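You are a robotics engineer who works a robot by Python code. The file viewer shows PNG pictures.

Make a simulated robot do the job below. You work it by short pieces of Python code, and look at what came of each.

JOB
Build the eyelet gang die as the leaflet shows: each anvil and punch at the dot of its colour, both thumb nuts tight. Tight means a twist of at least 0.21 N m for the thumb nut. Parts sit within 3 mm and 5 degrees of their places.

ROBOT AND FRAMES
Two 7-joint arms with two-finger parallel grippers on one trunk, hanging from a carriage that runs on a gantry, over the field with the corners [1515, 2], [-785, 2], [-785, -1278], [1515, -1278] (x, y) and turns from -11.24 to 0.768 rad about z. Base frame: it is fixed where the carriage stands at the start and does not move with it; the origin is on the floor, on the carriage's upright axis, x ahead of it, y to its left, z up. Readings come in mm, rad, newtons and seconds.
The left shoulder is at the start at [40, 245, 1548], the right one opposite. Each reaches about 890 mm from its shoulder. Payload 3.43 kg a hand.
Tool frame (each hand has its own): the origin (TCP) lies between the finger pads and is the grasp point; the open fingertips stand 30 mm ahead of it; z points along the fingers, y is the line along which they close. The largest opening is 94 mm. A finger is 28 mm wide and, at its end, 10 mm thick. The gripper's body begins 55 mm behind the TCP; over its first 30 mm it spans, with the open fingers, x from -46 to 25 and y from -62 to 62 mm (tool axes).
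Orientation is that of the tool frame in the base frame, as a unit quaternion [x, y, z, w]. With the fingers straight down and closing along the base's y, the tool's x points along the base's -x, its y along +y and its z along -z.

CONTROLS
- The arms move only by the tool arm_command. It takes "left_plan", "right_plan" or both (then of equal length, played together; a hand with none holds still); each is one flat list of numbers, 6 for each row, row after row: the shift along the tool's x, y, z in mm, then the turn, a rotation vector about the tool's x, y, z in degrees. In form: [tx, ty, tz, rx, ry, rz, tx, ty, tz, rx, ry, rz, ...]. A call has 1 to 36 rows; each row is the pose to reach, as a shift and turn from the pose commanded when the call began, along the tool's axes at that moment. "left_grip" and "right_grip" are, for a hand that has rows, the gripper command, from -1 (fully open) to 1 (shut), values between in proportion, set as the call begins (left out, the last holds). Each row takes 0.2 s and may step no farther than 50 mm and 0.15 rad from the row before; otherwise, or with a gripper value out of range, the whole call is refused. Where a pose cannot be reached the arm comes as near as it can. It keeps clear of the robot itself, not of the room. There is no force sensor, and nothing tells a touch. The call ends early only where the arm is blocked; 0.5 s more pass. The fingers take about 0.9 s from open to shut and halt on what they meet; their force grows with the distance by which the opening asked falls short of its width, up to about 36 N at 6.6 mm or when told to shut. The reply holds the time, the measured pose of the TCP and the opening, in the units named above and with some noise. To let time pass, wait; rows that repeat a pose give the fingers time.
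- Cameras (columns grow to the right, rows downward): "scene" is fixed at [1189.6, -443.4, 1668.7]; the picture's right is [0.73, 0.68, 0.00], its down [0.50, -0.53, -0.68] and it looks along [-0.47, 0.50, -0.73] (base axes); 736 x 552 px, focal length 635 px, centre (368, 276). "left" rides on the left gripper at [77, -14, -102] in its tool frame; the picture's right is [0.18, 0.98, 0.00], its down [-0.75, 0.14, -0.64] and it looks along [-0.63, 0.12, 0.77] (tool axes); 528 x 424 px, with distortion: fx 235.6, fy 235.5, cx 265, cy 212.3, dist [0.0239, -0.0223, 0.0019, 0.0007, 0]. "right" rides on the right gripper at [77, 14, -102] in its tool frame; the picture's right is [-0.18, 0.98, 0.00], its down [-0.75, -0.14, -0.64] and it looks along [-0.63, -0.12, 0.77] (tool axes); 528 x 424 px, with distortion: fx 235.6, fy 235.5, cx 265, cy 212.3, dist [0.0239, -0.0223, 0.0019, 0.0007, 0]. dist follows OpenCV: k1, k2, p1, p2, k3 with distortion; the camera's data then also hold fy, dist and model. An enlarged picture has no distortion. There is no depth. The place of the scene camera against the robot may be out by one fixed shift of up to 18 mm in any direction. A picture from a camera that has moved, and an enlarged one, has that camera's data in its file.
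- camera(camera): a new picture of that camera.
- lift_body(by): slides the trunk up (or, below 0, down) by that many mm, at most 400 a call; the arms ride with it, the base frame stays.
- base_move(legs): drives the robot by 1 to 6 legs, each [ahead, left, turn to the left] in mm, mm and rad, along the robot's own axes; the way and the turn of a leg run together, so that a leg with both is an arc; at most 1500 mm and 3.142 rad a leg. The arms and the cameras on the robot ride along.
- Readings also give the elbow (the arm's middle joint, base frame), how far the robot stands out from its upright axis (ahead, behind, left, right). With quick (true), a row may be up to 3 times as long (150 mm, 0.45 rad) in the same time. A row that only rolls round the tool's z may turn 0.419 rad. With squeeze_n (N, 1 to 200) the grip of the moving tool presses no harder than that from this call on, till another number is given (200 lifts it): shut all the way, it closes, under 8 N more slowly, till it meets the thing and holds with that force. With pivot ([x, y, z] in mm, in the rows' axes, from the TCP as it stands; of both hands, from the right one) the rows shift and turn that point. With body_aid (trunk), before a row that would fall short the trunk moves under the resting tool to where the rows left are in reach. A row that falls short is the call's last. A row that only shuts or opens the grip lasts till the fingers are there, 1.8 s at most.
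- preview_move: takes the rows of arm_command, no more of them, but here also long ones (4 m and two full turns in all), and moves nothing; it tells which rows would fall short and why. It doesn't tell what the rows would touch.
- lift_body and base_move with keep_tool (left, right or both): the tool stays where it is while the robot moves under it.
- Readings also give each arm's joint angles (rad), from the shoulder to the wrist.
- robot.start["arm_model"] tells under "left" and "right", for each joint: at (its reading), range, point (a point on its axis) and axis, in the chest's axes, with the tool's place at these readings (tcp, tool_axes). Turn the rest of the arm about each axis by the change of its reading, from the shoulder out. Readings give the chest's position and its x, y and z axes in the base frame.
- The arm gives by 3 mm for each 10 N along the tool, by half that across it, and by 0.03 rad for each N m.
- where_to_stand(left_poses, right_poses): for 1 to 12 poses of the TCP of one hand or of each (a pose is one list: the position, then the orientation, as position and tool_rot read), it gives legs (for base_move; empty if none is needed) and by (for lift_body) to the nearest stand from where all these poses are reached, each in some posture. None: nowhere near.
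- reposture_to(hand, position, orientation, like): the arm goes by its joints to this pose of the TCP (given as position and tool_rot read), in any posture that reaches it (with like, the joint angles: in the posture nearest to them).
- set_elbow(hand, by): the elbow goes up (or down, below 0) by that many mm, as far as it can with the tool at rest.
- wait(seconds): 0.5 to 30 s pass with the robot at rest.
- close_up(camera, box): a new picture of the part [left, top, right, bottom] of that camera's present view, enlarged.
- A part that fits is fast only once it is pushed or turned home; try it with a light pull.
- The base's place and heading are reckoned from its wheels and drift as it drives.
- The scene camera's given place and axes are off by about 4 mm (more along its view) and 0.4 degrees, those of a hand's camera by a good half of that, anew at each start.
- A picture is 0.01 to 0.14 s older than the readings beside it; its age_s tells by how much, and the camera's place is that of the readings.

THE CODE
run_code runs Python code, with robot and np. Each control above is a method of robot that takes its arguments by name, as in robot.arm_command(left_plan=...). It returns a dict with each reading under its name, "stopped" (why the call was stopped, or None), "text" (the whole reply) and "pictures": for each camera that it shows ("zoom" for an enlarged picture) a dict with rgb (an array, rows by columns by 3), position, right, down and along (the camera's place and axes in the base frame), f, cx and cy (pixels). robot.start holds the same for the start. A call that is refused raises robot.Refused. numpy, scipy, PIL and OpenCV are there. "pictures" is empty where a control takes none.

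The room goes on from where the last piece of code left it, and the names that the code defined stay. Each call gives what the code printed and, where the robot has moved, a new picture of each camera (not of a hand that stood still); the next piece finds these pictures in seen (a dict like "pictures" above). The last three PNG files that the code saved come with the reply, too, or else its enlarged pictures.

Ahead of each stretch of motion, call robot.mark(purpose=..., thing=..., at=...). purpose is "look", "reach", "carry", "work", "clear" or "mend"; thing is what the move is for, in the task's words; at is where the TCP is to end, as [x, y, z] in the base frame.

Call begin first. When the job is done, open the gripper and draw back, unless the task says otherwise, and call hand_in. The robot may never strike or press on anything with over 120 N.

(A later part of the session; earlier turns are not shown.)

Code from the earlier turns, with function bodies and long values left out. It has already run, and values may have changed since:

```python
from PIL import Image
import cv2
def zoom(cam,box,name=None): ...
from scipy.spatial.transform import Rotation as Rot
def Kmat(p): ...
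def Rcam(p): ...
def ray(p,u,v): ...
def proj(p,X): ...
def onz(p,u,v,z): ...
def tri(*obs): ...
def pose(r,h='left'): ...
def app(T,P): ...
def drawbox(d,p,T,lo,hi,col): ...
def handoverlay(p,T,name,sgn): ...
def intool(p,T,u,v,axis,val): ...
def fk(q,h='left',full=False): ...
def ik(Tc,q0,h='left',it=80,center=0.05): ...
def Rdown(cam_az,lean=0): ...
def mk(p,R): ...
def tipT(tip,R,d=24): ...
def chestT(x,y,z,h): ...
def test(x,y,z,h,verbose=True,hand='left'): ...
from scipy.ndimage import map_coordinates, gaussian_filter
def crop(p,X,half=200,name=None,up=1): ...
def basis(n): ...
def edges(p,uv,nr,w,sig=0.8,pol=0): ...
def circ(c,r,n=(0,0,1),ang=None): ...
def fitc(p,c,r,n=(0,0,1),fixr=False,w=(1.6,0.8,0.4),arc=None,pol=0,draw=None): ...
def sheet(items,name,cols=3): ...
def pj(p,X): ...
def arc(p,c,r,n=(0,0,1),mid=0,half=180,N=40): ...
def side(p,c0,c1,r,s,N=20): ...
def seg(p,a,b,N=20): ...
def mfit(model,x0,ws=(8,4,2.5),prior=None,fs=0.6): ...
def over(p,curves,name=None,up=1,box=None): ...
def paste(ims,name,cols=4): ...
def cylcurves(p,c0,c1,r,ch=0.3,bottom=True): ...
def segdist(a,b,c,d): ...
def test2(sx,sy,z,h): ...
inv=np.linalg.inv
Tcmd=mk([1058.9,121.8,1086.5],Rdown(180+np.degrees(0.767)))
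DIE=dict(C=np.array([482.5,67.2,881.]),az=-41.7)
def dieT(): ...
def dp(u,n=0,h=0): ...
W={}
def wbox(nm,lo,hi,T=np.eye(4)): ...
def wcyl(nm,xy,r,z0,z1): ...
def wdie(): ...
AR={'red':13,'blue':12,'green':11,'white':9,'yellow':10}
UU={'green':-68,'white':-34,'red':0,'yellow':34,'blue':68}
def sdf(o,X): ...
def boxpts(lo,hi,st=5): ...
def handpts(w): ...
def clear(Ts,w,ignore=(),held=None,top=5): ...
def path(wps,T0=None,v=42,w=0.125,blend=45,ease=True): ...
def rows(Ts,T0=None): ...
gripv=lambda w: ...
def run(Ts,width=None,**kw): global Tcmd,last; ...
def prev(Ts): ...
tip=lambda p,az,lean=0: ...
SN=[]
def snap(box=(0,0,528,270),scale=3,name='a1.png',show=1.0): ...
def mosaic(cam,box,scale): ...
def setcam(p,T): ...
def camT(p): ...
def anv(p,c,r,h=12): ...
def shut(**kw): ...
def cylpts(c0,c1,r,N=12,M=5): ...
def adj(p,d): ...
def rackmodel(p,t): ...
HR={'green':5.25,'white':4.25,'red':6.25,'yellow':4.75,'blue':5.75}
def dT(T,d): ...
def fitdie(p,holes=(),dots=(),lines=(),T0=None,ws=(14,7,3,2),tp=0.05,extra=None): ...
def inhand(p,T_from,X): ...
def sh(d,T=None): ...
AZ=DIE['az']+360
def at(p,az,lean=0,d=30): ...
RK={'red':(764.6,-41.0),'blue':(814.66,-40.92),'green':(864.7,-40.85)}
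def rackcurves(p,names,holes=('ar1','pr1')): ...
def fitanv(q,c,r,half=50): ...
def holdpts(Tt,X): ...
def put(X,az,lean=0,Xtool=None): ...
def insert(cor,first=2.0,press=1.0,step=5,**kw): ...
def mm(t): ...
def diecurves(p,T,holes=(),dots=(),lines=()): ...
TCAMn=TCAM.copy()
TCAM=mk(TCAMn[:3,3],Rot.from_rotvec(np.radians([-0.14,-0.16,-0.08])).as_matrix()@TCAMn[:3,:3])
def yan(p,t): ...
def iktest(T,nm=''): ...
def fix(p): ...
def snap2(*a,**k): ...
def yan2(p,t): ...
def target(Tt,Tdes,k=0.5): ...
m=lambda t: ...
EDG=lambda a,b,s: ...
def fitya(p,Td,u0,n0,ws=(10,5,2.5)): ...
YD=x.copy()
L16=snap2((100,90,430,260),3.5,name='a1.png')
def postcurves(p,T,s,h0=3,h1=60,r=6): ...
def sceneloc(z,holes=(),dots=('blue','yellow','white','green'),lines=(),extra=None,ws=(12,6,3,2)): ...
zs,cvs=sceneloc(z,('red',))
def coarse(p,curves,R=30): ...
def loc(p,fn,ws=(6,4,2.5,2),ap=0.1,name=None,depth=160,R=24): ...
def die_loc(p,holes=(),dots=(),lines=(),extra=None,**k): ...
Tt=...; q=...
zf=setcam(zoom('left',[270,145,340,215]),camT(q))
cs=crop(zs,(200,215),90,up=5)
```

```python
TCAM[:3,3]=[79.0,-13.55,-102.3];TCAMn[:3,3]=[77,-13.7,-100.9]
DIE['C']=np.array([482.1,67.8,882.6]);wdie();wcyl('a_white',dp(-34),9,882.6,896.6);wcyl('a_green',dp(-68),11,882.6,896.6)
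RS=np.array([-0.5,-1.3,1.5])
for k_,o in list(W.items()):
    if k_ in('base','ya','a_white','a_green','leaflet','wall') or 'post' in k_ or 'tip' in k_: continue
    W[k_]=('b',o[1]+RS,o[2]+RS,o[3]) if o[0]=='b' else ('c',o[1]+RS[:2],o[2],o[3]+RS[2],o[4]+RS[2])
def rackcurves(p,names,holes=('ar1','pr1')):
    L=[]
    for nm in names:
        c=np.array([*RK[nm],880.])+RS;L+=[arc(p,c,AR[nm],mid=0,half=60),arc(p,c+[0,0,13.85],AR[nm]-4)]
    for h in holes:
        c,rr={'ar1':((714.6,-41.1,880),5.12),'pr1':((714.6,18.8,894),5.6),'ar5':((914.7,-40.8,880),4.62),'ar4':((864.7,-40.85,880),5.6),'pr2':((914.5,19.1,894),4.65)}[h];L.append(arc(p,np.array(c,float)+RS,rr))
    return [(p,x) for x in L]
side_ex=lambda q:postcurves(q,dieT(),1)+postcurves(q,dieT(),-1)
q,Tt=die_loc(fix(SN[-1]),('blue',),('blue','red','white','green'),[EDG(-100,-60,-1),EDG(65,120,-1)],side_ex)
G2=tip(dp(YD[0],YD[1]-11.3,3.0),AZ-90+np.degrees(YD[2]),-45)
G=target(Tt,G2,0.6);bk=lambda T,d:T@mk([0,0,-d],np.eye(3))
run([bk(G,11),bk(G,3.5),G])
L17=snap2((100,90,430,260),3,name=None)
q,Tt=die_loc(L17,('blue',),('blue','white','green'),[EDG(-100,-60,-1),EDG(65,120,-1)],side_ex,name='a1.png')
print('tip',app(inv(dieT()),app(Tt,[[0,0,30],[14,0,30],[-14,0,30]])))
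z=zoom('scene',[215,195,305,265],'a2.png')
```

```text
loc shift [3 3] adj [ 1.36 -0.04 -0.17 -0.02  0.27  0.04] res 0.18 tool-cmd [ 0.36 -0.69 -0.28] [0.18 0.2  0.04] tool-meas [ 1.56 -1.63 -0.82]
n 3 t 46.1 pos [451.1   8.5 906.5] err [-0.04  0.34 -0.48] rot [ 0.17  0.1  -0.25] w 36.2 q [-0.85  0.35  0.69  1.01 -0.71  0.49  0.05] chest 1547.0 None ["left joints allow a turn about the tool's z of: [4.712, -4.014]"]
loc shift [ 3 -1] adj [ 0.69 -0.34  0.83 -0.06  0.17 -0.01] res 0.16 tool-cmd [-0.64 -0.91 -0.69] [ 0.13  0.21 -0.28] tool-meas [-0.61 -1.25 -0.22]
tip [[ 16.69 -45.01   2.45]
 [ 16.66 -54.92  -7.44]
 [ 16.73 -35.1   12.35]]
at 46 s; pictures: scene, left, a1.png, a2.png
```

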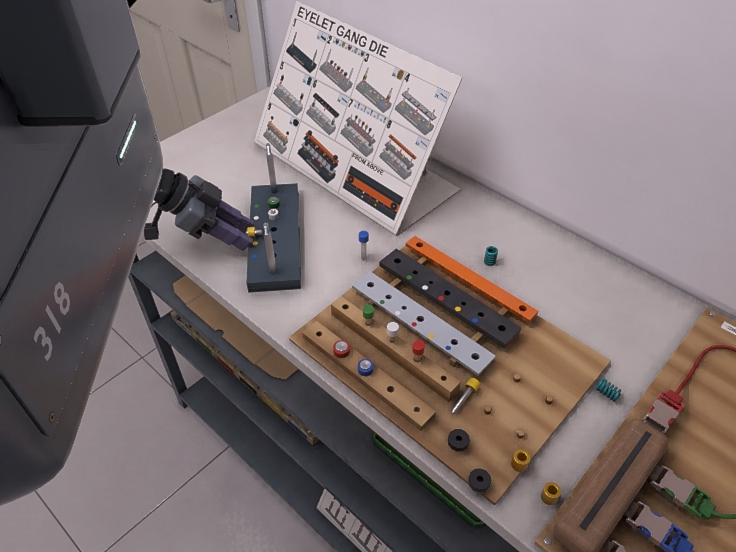

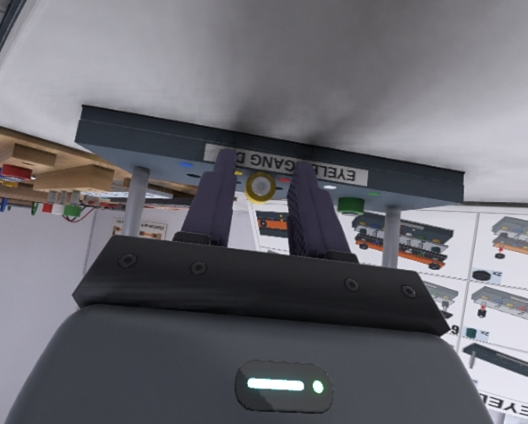

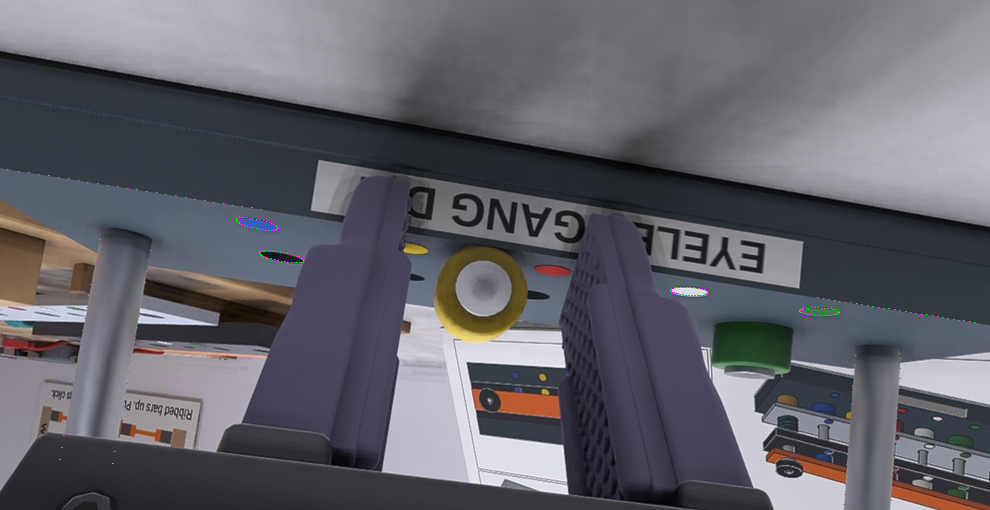

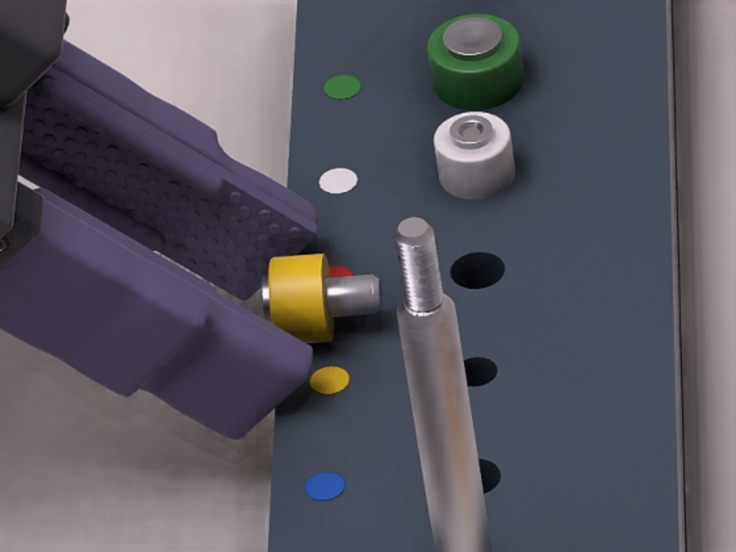

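```python
shut(squeeze_n=36)
L18=snap2((100,90,430,260),3,name=None)
q,Tt=die_loc(L18,('blue',),('blue','white','green'),[EDG(-100,-60,-1),EDG(65,120,-1)],side_ex,name='a1.png')
z=zoom('scene',[215,195,305,265],'a2.png')
zs,cvs=sceneloc(z,('red',),('blue','white','green'))
zf=setcam(zoom('left',[225,150,305,220],'a3.png'),camT(q))
def m(t):
    c=dp(t[0],t[1],t[2]);az=np.radians(DIE['az']+90)+t[3];a=np.array([np.cos(az)*np.cos(t[4]),np.sin(az)*np.cos(t[4]),np.sin(t[4])])
    return [(zf,arc(zf,c-13.85*a,6,a)),(zs,side(zs,c+2*a,c+10*a,4.5,1)),(zs,side(zs,c+2*a,c+10*a,4.5,-1)),(zs,arc(zs,c+12.05*a,3.6,a,0,70)),(zs,side(zs,c-1*a,c-11*a,10,1)),(zs,arc(zs,c,10,a,0,40))]
x,e=mfit(m,[17,-32.75,10,0,0],ws=(8,4,2.5));print(x[:3],np.degrees(x[3:]),e)
over(zf,m(x),'a3.png');over(zs,m(x),'a2.png',box=[200,200,450,400],up=3)
```

```text
n 1 t 47.1 pos [451.1   8.6 906.5] err [-0.04  0.44 -0.48] rot [ 0.11  0.23 -0.27] w 18.6 q [-0.85  0.35  0.69  1.01 -0.71  0.49  0.05] chest 1547.0 None ["left joints allow a turn about the tool's z of: [4.712, -4.014]"]
loc shift [5 1] adj [ 1.12 -0.64  0.27 -0.08  0.16  0.  ] res 0.15 tool-cmd [-0.21 -1.01 -1.19] [ 0.11  0.22 -0.28] tool-meas [-0.18 -1.45 -0.72]
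scene adj [ 0.44 -2.18  0.77  0.   -0.   -0.07] 0.20363735431847824
[ 16.51 -32.72   9.73] [0.46 0.14] 0.10567967210028495
at 47 s; pictures: scene, left, a1.png, a3.png, a2.png
```

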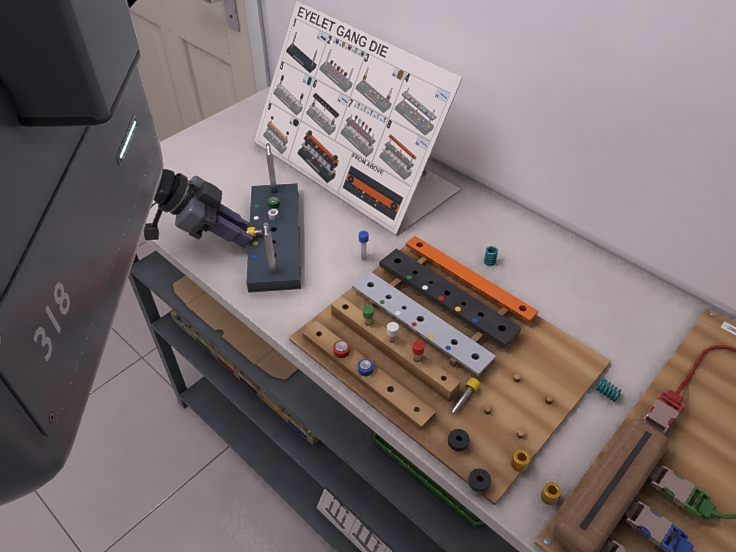

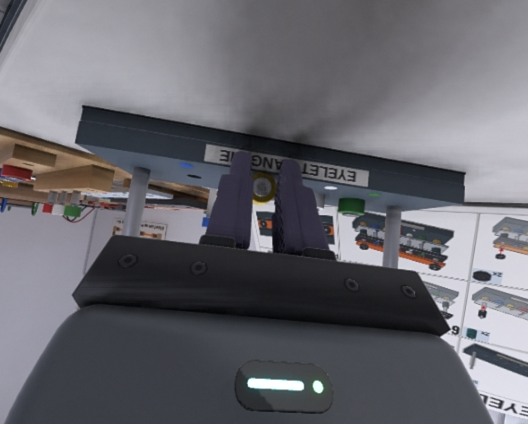

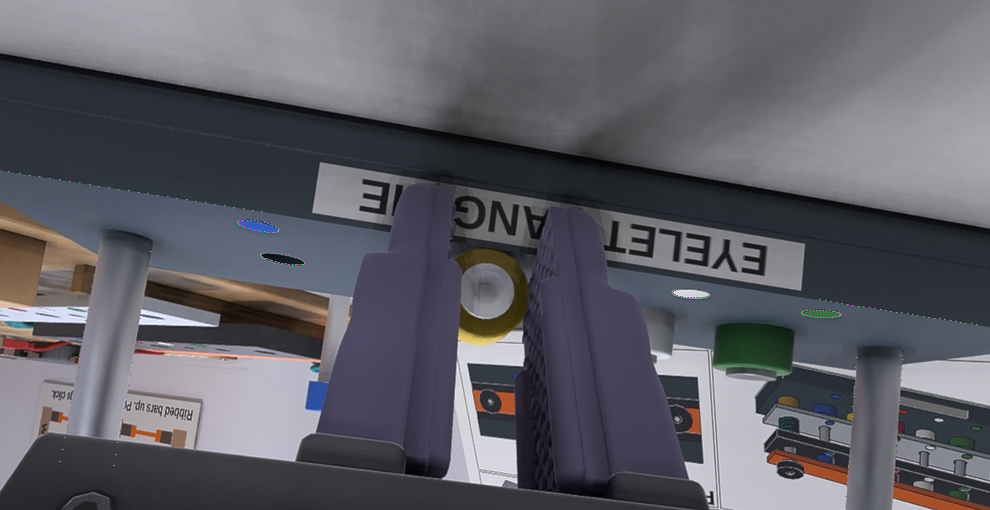

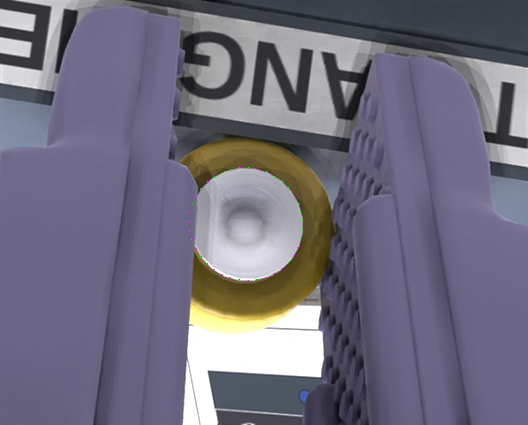

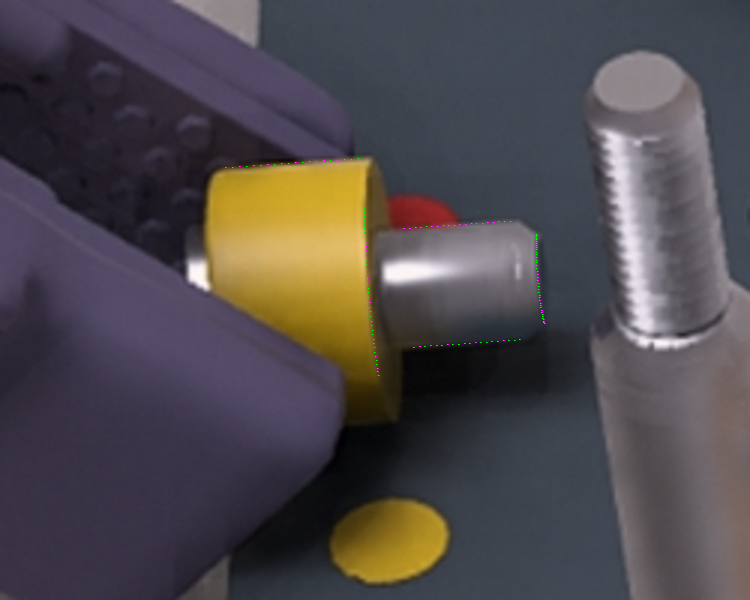

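```python
W.pop('ya',None)
Xa=dp(x[0],x[1],x[2]);Tfrom=camT(q);Xt=app(inv(Tt),Xa)[0];av=dieT()[:3,1];print(Xt,Tt[:3,:3].T@av)
held=holdpts(Tt,np.r_[cylpts(Xa,Xa-14*av,10),cylpts(Xa,Xa+12*av,4.5)])
H=put(dp(34,0,17),AZ-90,45)
P=path([put(dp(19,-31,40),AZ-90,-38),put(dp(34,-2,42),AZ-90,38),H],blend=30);print(len(P),clear(P,19,held=held,top=6));prev(P+[put(dp(34,0,0),AZ-90,45)])
robot.mark(purpose='carry',thing='yellow anvil',at=put(dp(34,0,0),AZ-90,45)[:3,3].tolist())
run(P)
L19=snap2((130,80,430,270),3.5,name='a1.png')
z=zoom('scene',[225,185,315,255],'a2.png')
```

```text
[-14.05   0.59  33.03] [-0.71 -0.    0.71]
15 [(5.0, 'held', 'base', 14), (11.8, 'fing', 'base', 0), (27.1, 'body', 'neartip', 8), (28.1, 'held', 'table', 14), (32.2, 'fing', 'table', 0), (37.5, 'body', 'nearpost', 8)]
preview: every row is in reach
n 15 t 50.7 pos [516.   55.9 934.6] err [-0.83  1.15  1.71] rot [ 0.21  0.19 -0.01] w 18.6 q [ 0.23  0.95 -0.93  0.76 -1.47 -0.29  1.32] chest 1548.7 None ["left joints allow a turn about the tool's z of: [4.887, -1.571]"]
at 51 s; pictures: scene, left, a1.png, a2.png
```

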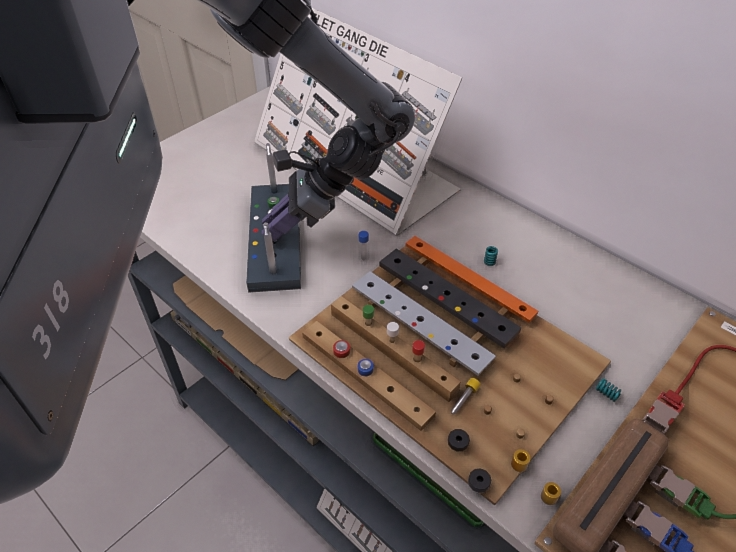

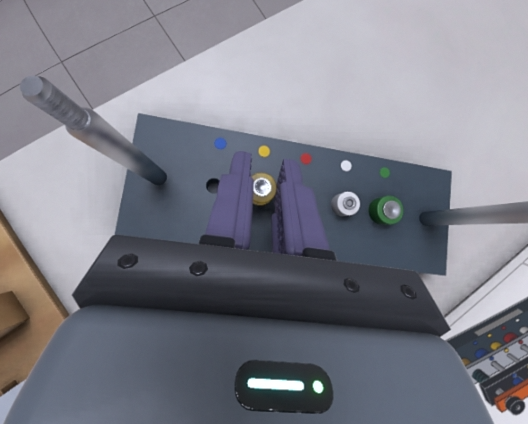

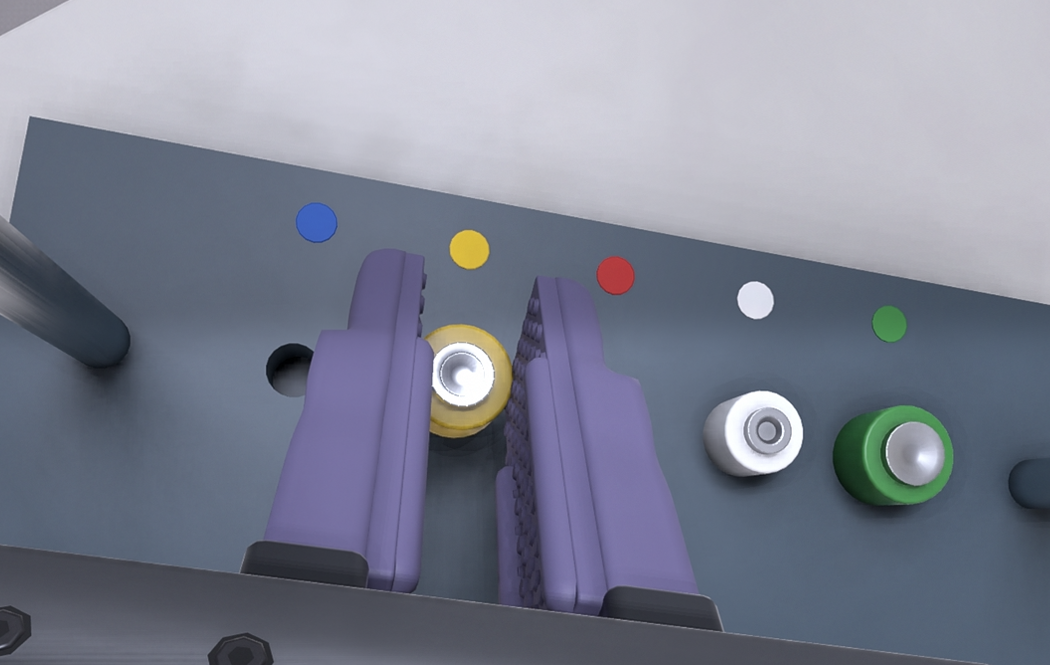

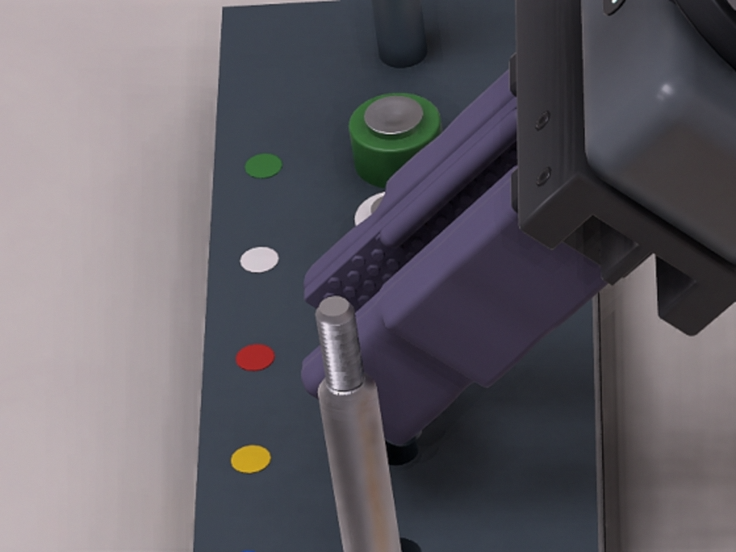

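```python
ALL=('blue','yellow','red','white','green')
def anvring(q,names): return [(q,arc(q,dp(UU[c],0,13.85),AR[c]-4)) for c in names]
def ymeas(p,name='a1.png'):
    q,Tt=die_loc(p,(),ALL,[EDG(-95,125,-1)],lambda q:postcurves(q,dieT(),1,3,30)+[(q,arc(q,dp(68),HR['blue'],mid=180,half=60))])
    zf=setcam(zoom('left',[225,150,305,220]),camT(q))
    Xn=inhand(q,Tfrom,Xa)
    m=lambda t:[(zf,arc(zf,np.array([t[0],t[1],Xn[2]+13.85]),6)),(zf,arc(zf,np.array([t[0],t[1],Xn[2]+11.8]),9.9,mid=180,half=50))]
    x,e=mfit(m,Xn[:2],ws=(8,4,2.5));Xf=np.r_[x,Xn[2]];print('pred',app(inv(dieT()),Xn),'fit',app(inv(dieT()),Xf),e)
    over(zf,m(x),name,up=1.5);return Xf
Xf=ymeas(L19);cor=dp(34)-Xf;print(cor)
prev([sh(cor*[1,1,0.2]),sh(cor+[0,0,-1])])
```

```text
loc shift [12 -1] adj [ 2.38 -0.54 -0.46 -0.26  0.01  0.01] res 0.14 tool-cmd [1.48 0.72 0.37] [0.07 0.05 0.17] tool-meas [ 2.31 -0.43 -1.34]
pred [[34.61  1.53 17.37]] fit [[34.81  1.65 17.37]] 0.4731066170351991
[ -1.71  -0.69 -17.37]
preview: every row is in reach
at 51 s; pictures: scene, a1.png
```

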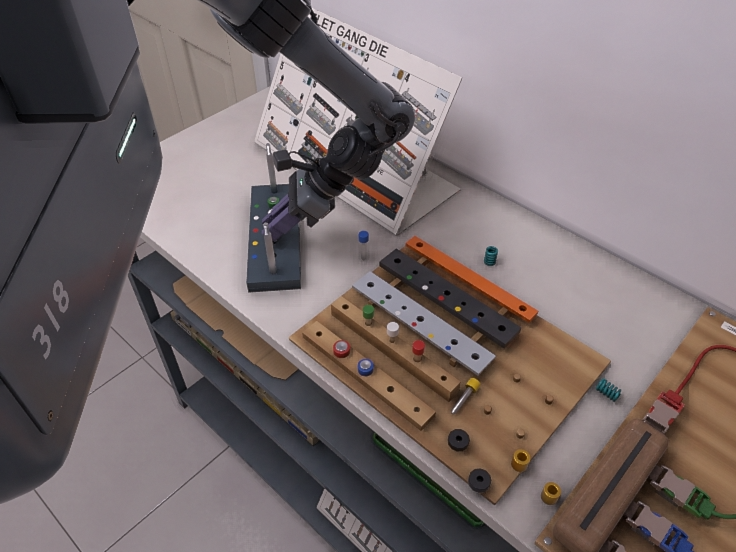

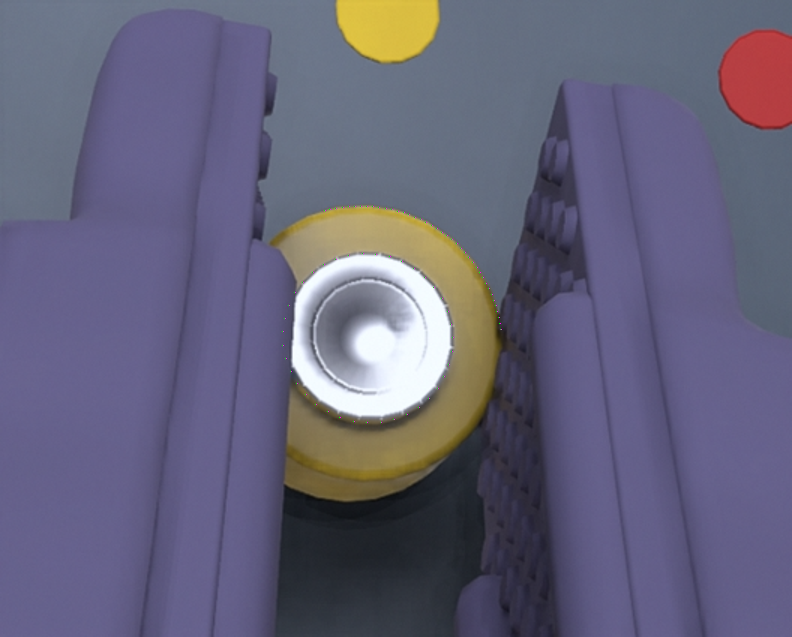

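```python
run([sh([cor[0],cor[1],-2.2]),sh([cor[0],cor[1],-3.8])])
L20=snap2((130,80,430,250),3,name=None);Xf=ymeas(L20);cor=dp(34)-Xf;print(cor)
```

```text
n 2 t 51.3 pos [514.6  54.8 930.1] err [-0.52  0.74  1.01] rot [ 0.27  0.05 -0.04] w 18.6 q [ 0.26  0.94 -1.01  0.74 -1.44 -0.24  1.32] chest 1549.2 None ["left joints allow a turn about the tool's z of: [4.887, -1.571]"]
loc shift [2 6] adj [-0.25 -0.61  0.52 -0.23  0.    0.06] res 0.12 tool-cmd [ 1.25 -0.26 -0.17] [0.11 0.   0.14] tool-meas [ 1.77 -1.   -1.19]
pred [[34.28 -0.97 13.01]] fit [[34.5  -0.86 13.01]] 0.4392748692954153
[  0.2    0.97 -13.01]
at 51 s; pictures: scene, left, a1.png
```

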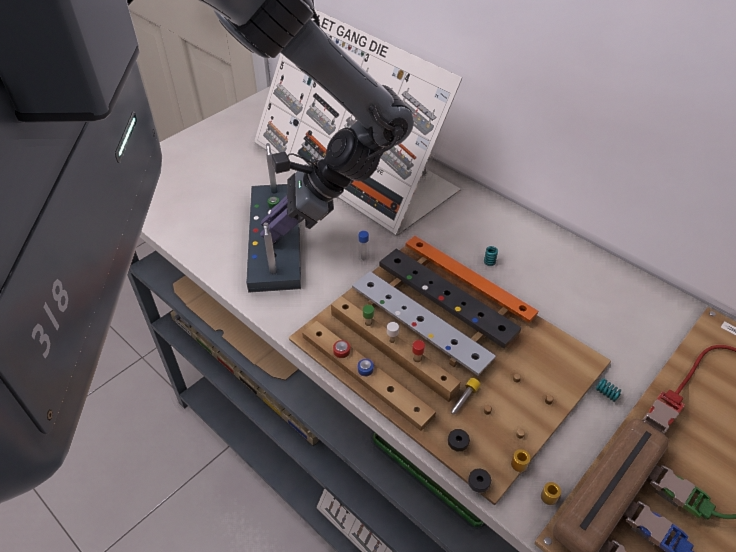

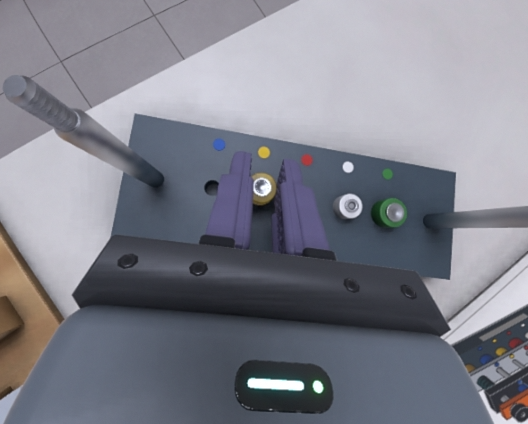

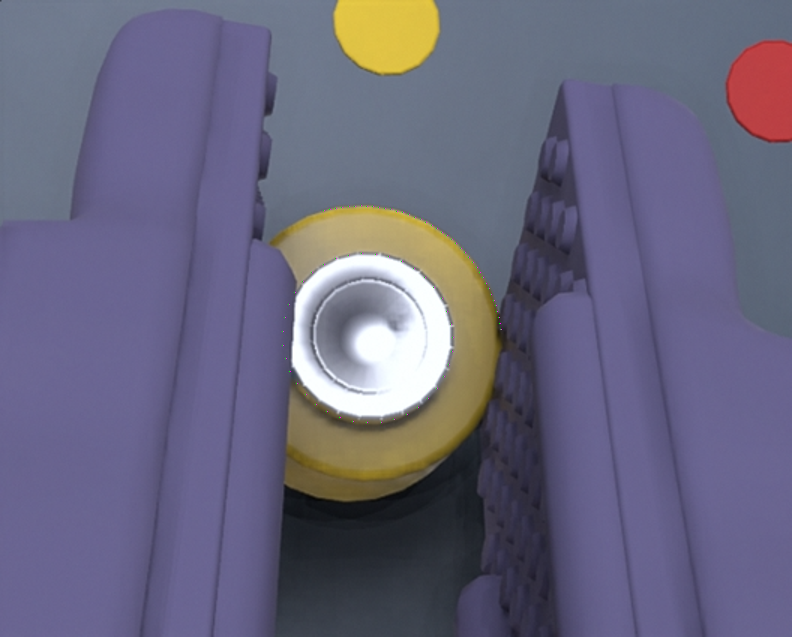

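```python
run([sh([0.2,0.8,-0.8]),sh([0.2,0.8,-4]),sh([0.2,0.8,-9]),sh([0.2,0.8,-13.6])])
L21=snap2((130,80,430,250),3,name=None);Xf=ymeas(L21);cor=dp(34)-Xf;print(cor)
```

```text
n 4 t 52.4 pos [515.4  55.1 917.7] err [0.08 0.24 2.21] rot [0.12 0.15 0.03] w 18.6 q [ 0.29  0.88 -1.03  0.62 -1.42 -0.24  1.26] chest 1548.3 None ["left joints allow a turn about the tool's z of: [4.887, -1.745]"]
loc shift [-1  2] adj [-0.46  0.01  0.29 -0.09 -0.05  0.03] res 0.12 tool-cmd [1.35 0.07 0.62] [0.07 0.05 0.17] tool-meas [ 1.28 -0.17 -1.59]
pred [[33.76  0.04  0.22]] fit [[34.    0.16  0.22]] 0.48931335122396136
[-0.11 -0.11 -0.22]
at 52 s; pictures: scene, left, a1.png
```

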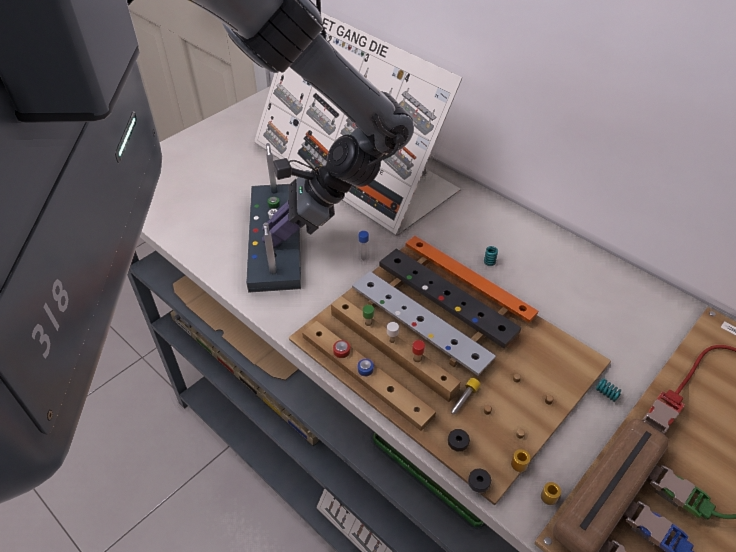

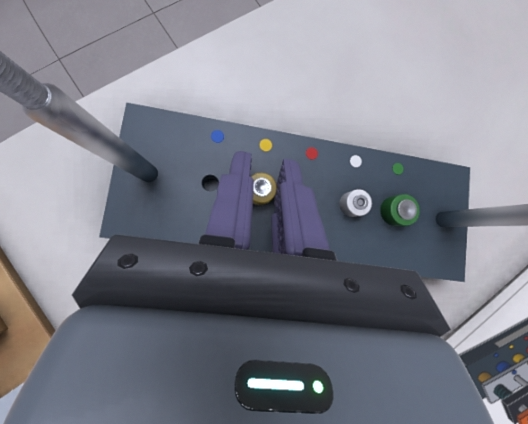

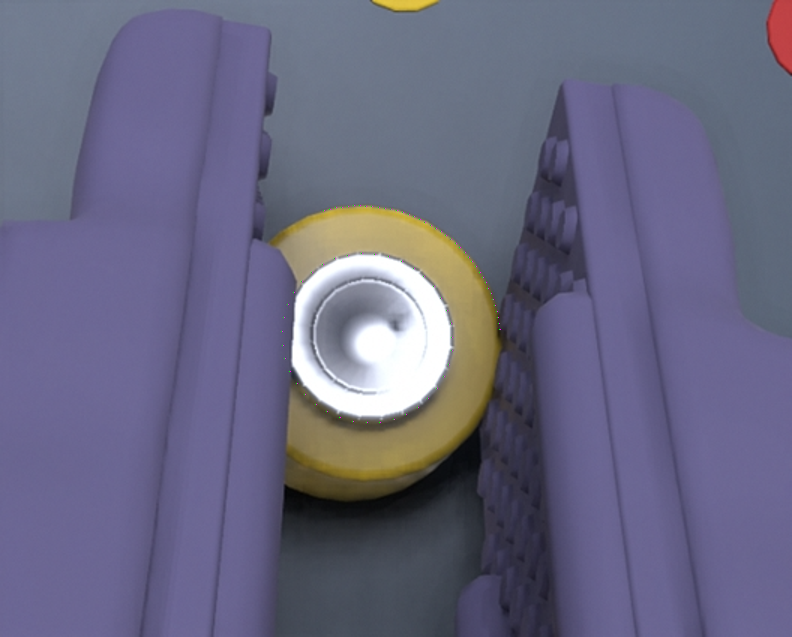

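```python
wcyl('a_yellow',dp(34),10,882.6,896.6)
Gr=tip([*(np.array(RK['red'])+RS[:2]),881.5+3],270)
P=path([tip(dp(36,38,62),AZ-88,33),sh([-8,6,80],Gr),sh([0,0,22],Gr)],blend=40);print(len(P),clear(P,42,top=6));prev(P)
robot.mark(purpose='clear',thing='yellow anvil',at=P[3][:3,3].tolist())
run([Tcmd],width=42)
robot.mark(purpose='reach',thing='red anvil',at=Gr[:3,3].tolist())
run(P)
L22=snap2((130,100,430,260),3,name=None)
q,Tt=loc(L22,lambda q:rackcurves(q,('red','blue'),('ar1','ar4')),name='a1.png')
```

```text
12 [(12.9, 'fing', 'a_blue', 11), (13.4, 'fing', 'a_red', 11), (14.7, 'fing', 'a_yellow', 0), (17.0, 'fing', 'base', 0), (25.0, 'fing', 'arack', 11), (30.0, 'fing', 'a_white', 0)]
preview: every row is in reach
n 1 t 53.1 pos [514.6  55.7 915.3] err [-0.72  0.84 -0.19] rot [0.12 0.15 0.03] w 42.2 q [ 0.3   0.87 -1.04  0.6  -1.41 -0.24  1.25] chest 1548.1 None ["left joints allow a turn about the tool's z of: [4.887, -1.745]"]
n 12 t 55.9 pos [763.1 -42.1 935.8] err [-1.   0.2 -0.7] rot [-0.24 -0.24 -0.16] w 42.2 q [-0.15  1.07 -0.82  1.87 -0.72 -0.73  2.52] chest 1547.3 None ["left joints allow a turn about the tool's z of: [5.76, -2.269]"]
loc shift [ 0 -1] adj [-0.25  0.53 -0.51 -0.03  0.   -0.18] res 0.1 tool-cmd [-1.07  0.11  0.57] [-0.2  -0.19 -0.18] tool-meas [-0.07 -0.09  1.27]
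at 56 s; pictures: scene, left, a1.png
```

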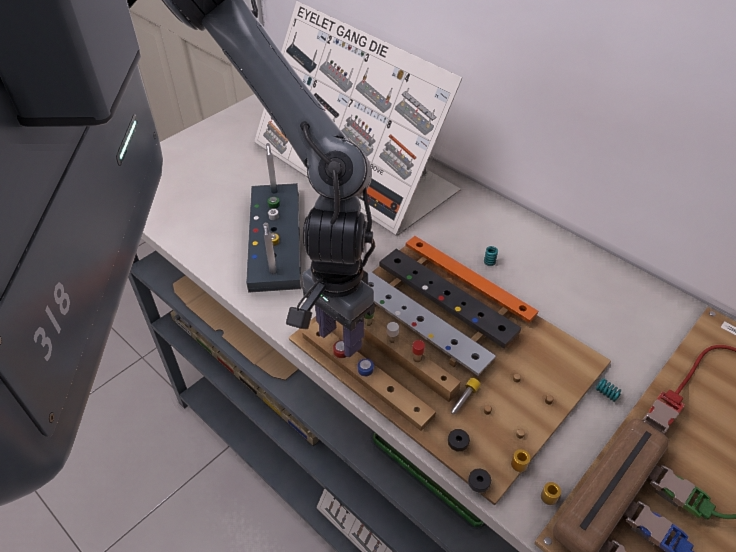

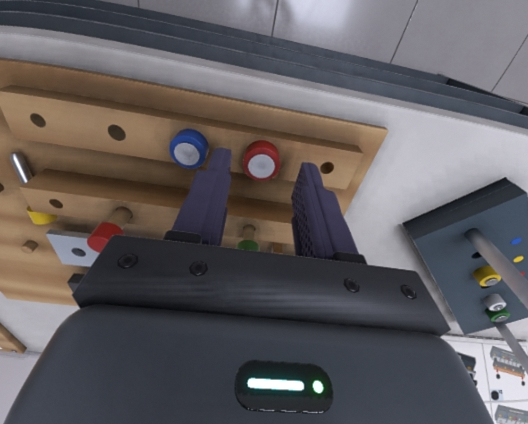

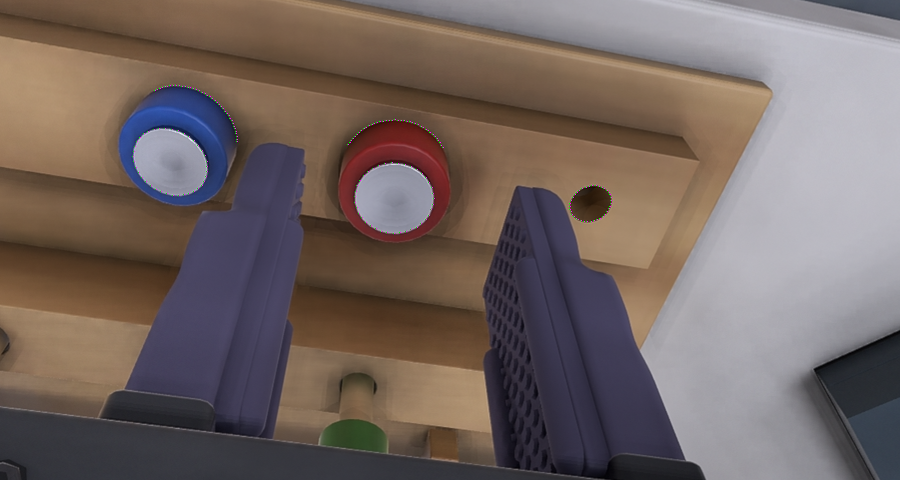

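```python
W.pop('a_red');G=target(Tt,Gr,0.6);run(path([G],v=25));shut()
L23=snap2((130,110,400,230),3,name=None)
q,Tt=loc(L23,lambda q:rackcurves(q,('blue',),('ar1',)))
Xa,cv=fitanv(q,np.array([*RK['red'],880])+RS,13);Tfrom=camT(q);Xt=app(inv(Tt),Xa)[0];print(Xa,Xt)
held=holdpts(Tt,np.r_[cylpts(Xa,Xa+[0,0,14],13),cylpts(Xa-[0,0,12],Xa,6)])
H=put(dp(0,0,17),AZ)
P=path([sh([0,0,78]),put([600,62,958],295),put(dp(0,0,70),AZ),H],blend=40);cl=clear(P,24,held=held,top=6);print(len(P),cl,clear([put(dp(0),AZ)],24));prev(P)
assert cl[0][0]>4 and abs(Xt[1])<1
robot.mark(purpose='carry',thing='red anvil',at=put(dp(0),AZ)[:3,3].tolist())
run(P)
def ameas(c,holes,dots,lines=(),box=(190,0,400,230)):
    p=snap2(box,3,name=None);q,Tt=die_loc(p,holes,dots,lines)
    Xn=inhand(q,Tfrom,Xa);Xf,cv=fitanv(q,Xn,AR[c]);cor=dp(UU[c])-Xf
    print('pred',app(inv(dieT()),Xn),'fit',app(inv(dieT()),Xf),'cor',cor);over(q,cv+diecurves(q,dieT(),holes,dots,lines),'a1.png',up=1.3);return cor
cor=ameas('red',('blue',),('blue','yellow','red'),[EDG(0,70,-1),EDG(0,70,1)])
```

```text
n 3 t 57.0 pos [763.5 -41.6 914.1] err [-1.24  0.77 -0.06] rot [-0.24 -0.24 -0.16] w 42.2 q [-0.14  1.02 -0.84  1.79 -0.66 -0.72  2.44] chest 1547.2 None ["left joints allow a turn about the tool's z of: [6.109, -2.443]"]
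n 1 t 57.9 pos [764.3 -43.7 913.1] err [-0.44 -1.33 -1.06] rot [ 0.08  0.08 -0.16] w 24.2 q [-0.14  1.02 -0.84  1.79 -0.67 -0.73  2.44] chest 1547.2 None ["left joints allow a turn about the tool's z of: [6.109, -2.443]"]
loc shift [-3 -1] adj [-0.79 -0.    0.38 -0.02  0.   -0.14] res 0.12 tool-cmd [-0.84 -0.49 -0.6 ] [ 0.11  0.12 -0.22] tool-meas [-0.4   0.85  0.46]
[763.38 -42.34 881.5 ] [-0.45  0.46 32.06]
12 [(5.0, 'held', 'base', 11), (9.3, 'held', 'arack', 0), (11.4, 'held', 'a_yellow', 11), (12.4, 'held', 'a_white', 11), (14.5, 'fing', 'a_yellow', 11), (16.2, 'fing', 'a_white', 11)] [(2.1, 'fing', 'base', 0), (13.6, 'fing', 'a_yellow', 0), (14.8, 'cam', 'neartip', 0), (15.4, 'fing', 'a_white', 0), (25.2, 'fing', 'table', 0)]
preview: every row is in reach
n 12 t 61.9 pos [482.5  67.2 931.6] err [-0.24 -0.64 -0.06] rot [0.26 0.03 0.07] w 24.2 q [-0.79  0.6   0.59  1.36 -0.98 -0.51  2.2 ] chest 1548.9 None ["left joints allow a turn about the tool's z of: [6.109, -4.887]"]
loc shift [-3  6] adj [ 0.32 -0.78 -0.76 -0.04 -0.07  0.03] res 0.1 tool-cmd [-0.83 -0.59 -1.24] [0.22 0.03 0.05] tool-meas [-0.6   0.05 -1.18]
pred [[-0.32 -0.92 15.76]] fit [[-0.23 -0.96 15.76]] cor [  0.81   0.57 -15.76]
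at 62 s; pictures: scene, left, a1.png
```

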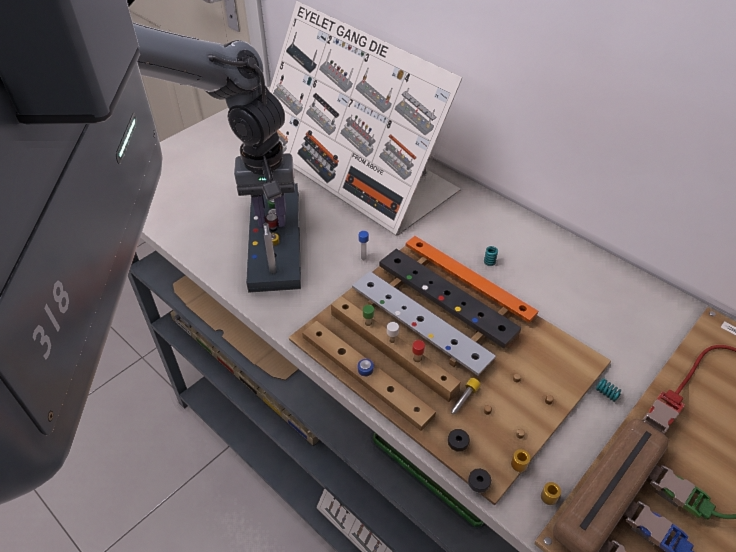

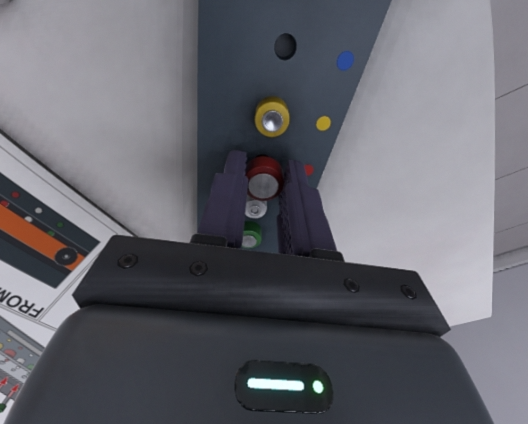

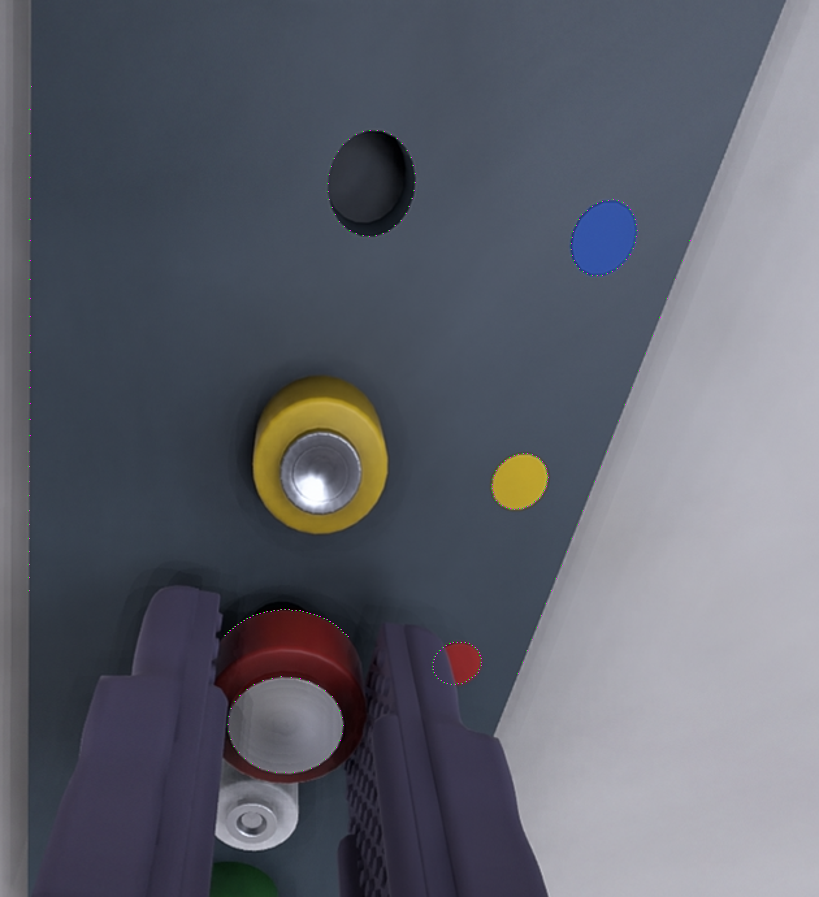

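```python
insert(cor*[0.7,0.7,1],press=1.8)
cor=ameas('red',('blue',),('blue','yellow'),[EDG(0,60,-1),EDG(0,60,1)])
```

```text
n 5 t 63.3 pos [483.8  67.7 915.2] err [ 0.5  -0.54  1.1 ] rot [ 0.04  0.11 -0.04] w 24.2 q [-0.75  0.6   0.55  1.3  -0.95 -0.51  2.16] chest 1549.1 None ["left joints allow a turn about the tool's z of: [6.109, -4.887]"]
loc shift [-5  5] adj [-0.22 -1.13 -1.15 -0.   -0.02  0.03] res 0.09 tool-cmd [ 0.   -0.27  0.64] [ 0.04  0.15 -0.02] tool-meas [-0.5   0.27 -0.45]
pred [[0.26 0.44 0.08]] fit [[0.28 0.42 0.08]] cor [-0.49 -0.13 -0.08]
at 63 s; pictures: scene, left, a1.png
```

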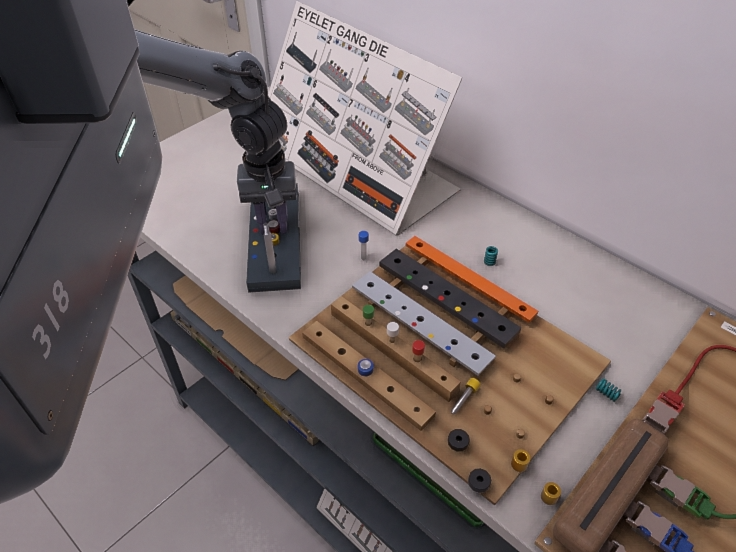

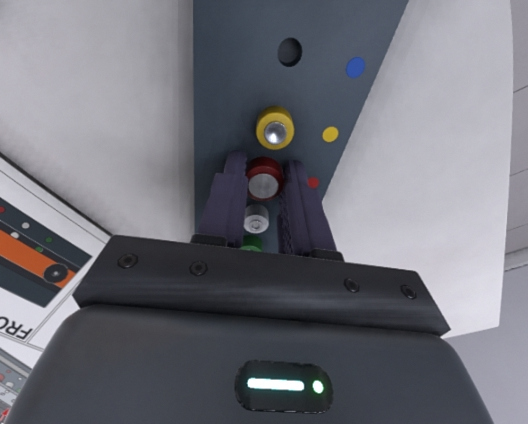

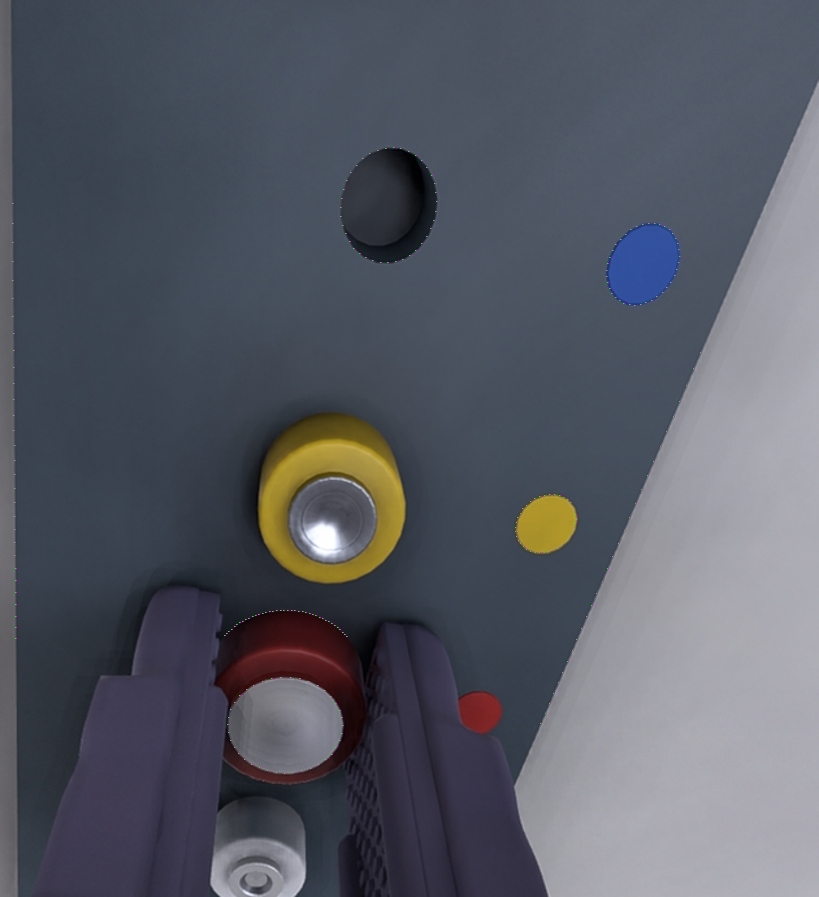

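```python
wcyl('a_red',dp(0),13,882.6,896.6)
Gb=tip([*(np.array(RK['blue'])+RS[:2]),881.5+3.5],270)
P=path([sh([0,0,72]),tip([600,66,962],295),sh([0,0,78],Gb),sh([0,0,22],Gb)],blend=40);cl=clear(P,40,top=6);print(len(P),cl);prev(P);assert cl[0][0]>6
robot.mark(purpose='clear',thing='red anvil',at=P[2][:3,3].tolist())
run([Tcmd],width=40)
robot.mark(purpose='reach',thing='blue anvil',at=Gb[:3,3].tolist())
run(P)
L24=snap2((90,100,430,230),3,name=None)
q,Tt=loc(L24,lambda q:rackcurves(q,('blue',),('ar1','ar4','ar5')),name='a1.png')
```

```text
13 [(10.2, 'fing', 'a_red', 0), (13.8, 'fing', 'a_blue', 12), (19.6, 'fing', 'a_yellow', 0), (21.4, 'fing', 'a_white', 0), (22.3, 'fing', 'base', 0), (25.5, 'fing', 'arack', 12)]
preview: every row is in reach
n 1 t 64.1 pos [483.1  67.5 914.1] err [-0.2  -0.74 -0.  ] rot [ 0.11 -0.04 -0.14] w 40.0 q [-0.75  0.6   0.55  1.3  -0.95 -0.51  2.16] chest 1548.8 None ["left joints allow a turn about the tool's z of: [6.109, -4.887]"]
n 13 t 67.2 pos [814.3 -43.3 937.1] err [ 0.14 -1.08  0.1 ] rot [ 0.08 -0.08  0.16] w 40.1 q [-0.38  0.61 -0.22  1.81 -0.99 -1.02  2.2 ] chest 1547.2 None ["left joints allow a turn about the tool's z of: [5.934, -2.618]"]
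loc shift [0 3] adj [-0.43 -0.84 -0.04 -0.01 -0.13 -0.11] res 0.16 tool-cmd [-0.56 -0.27  0.26] [0.22 0.01 0.11] tool-meas [-0.7   0.81  0.16]
at 67 s; pictures: scene, left, a1.png
```

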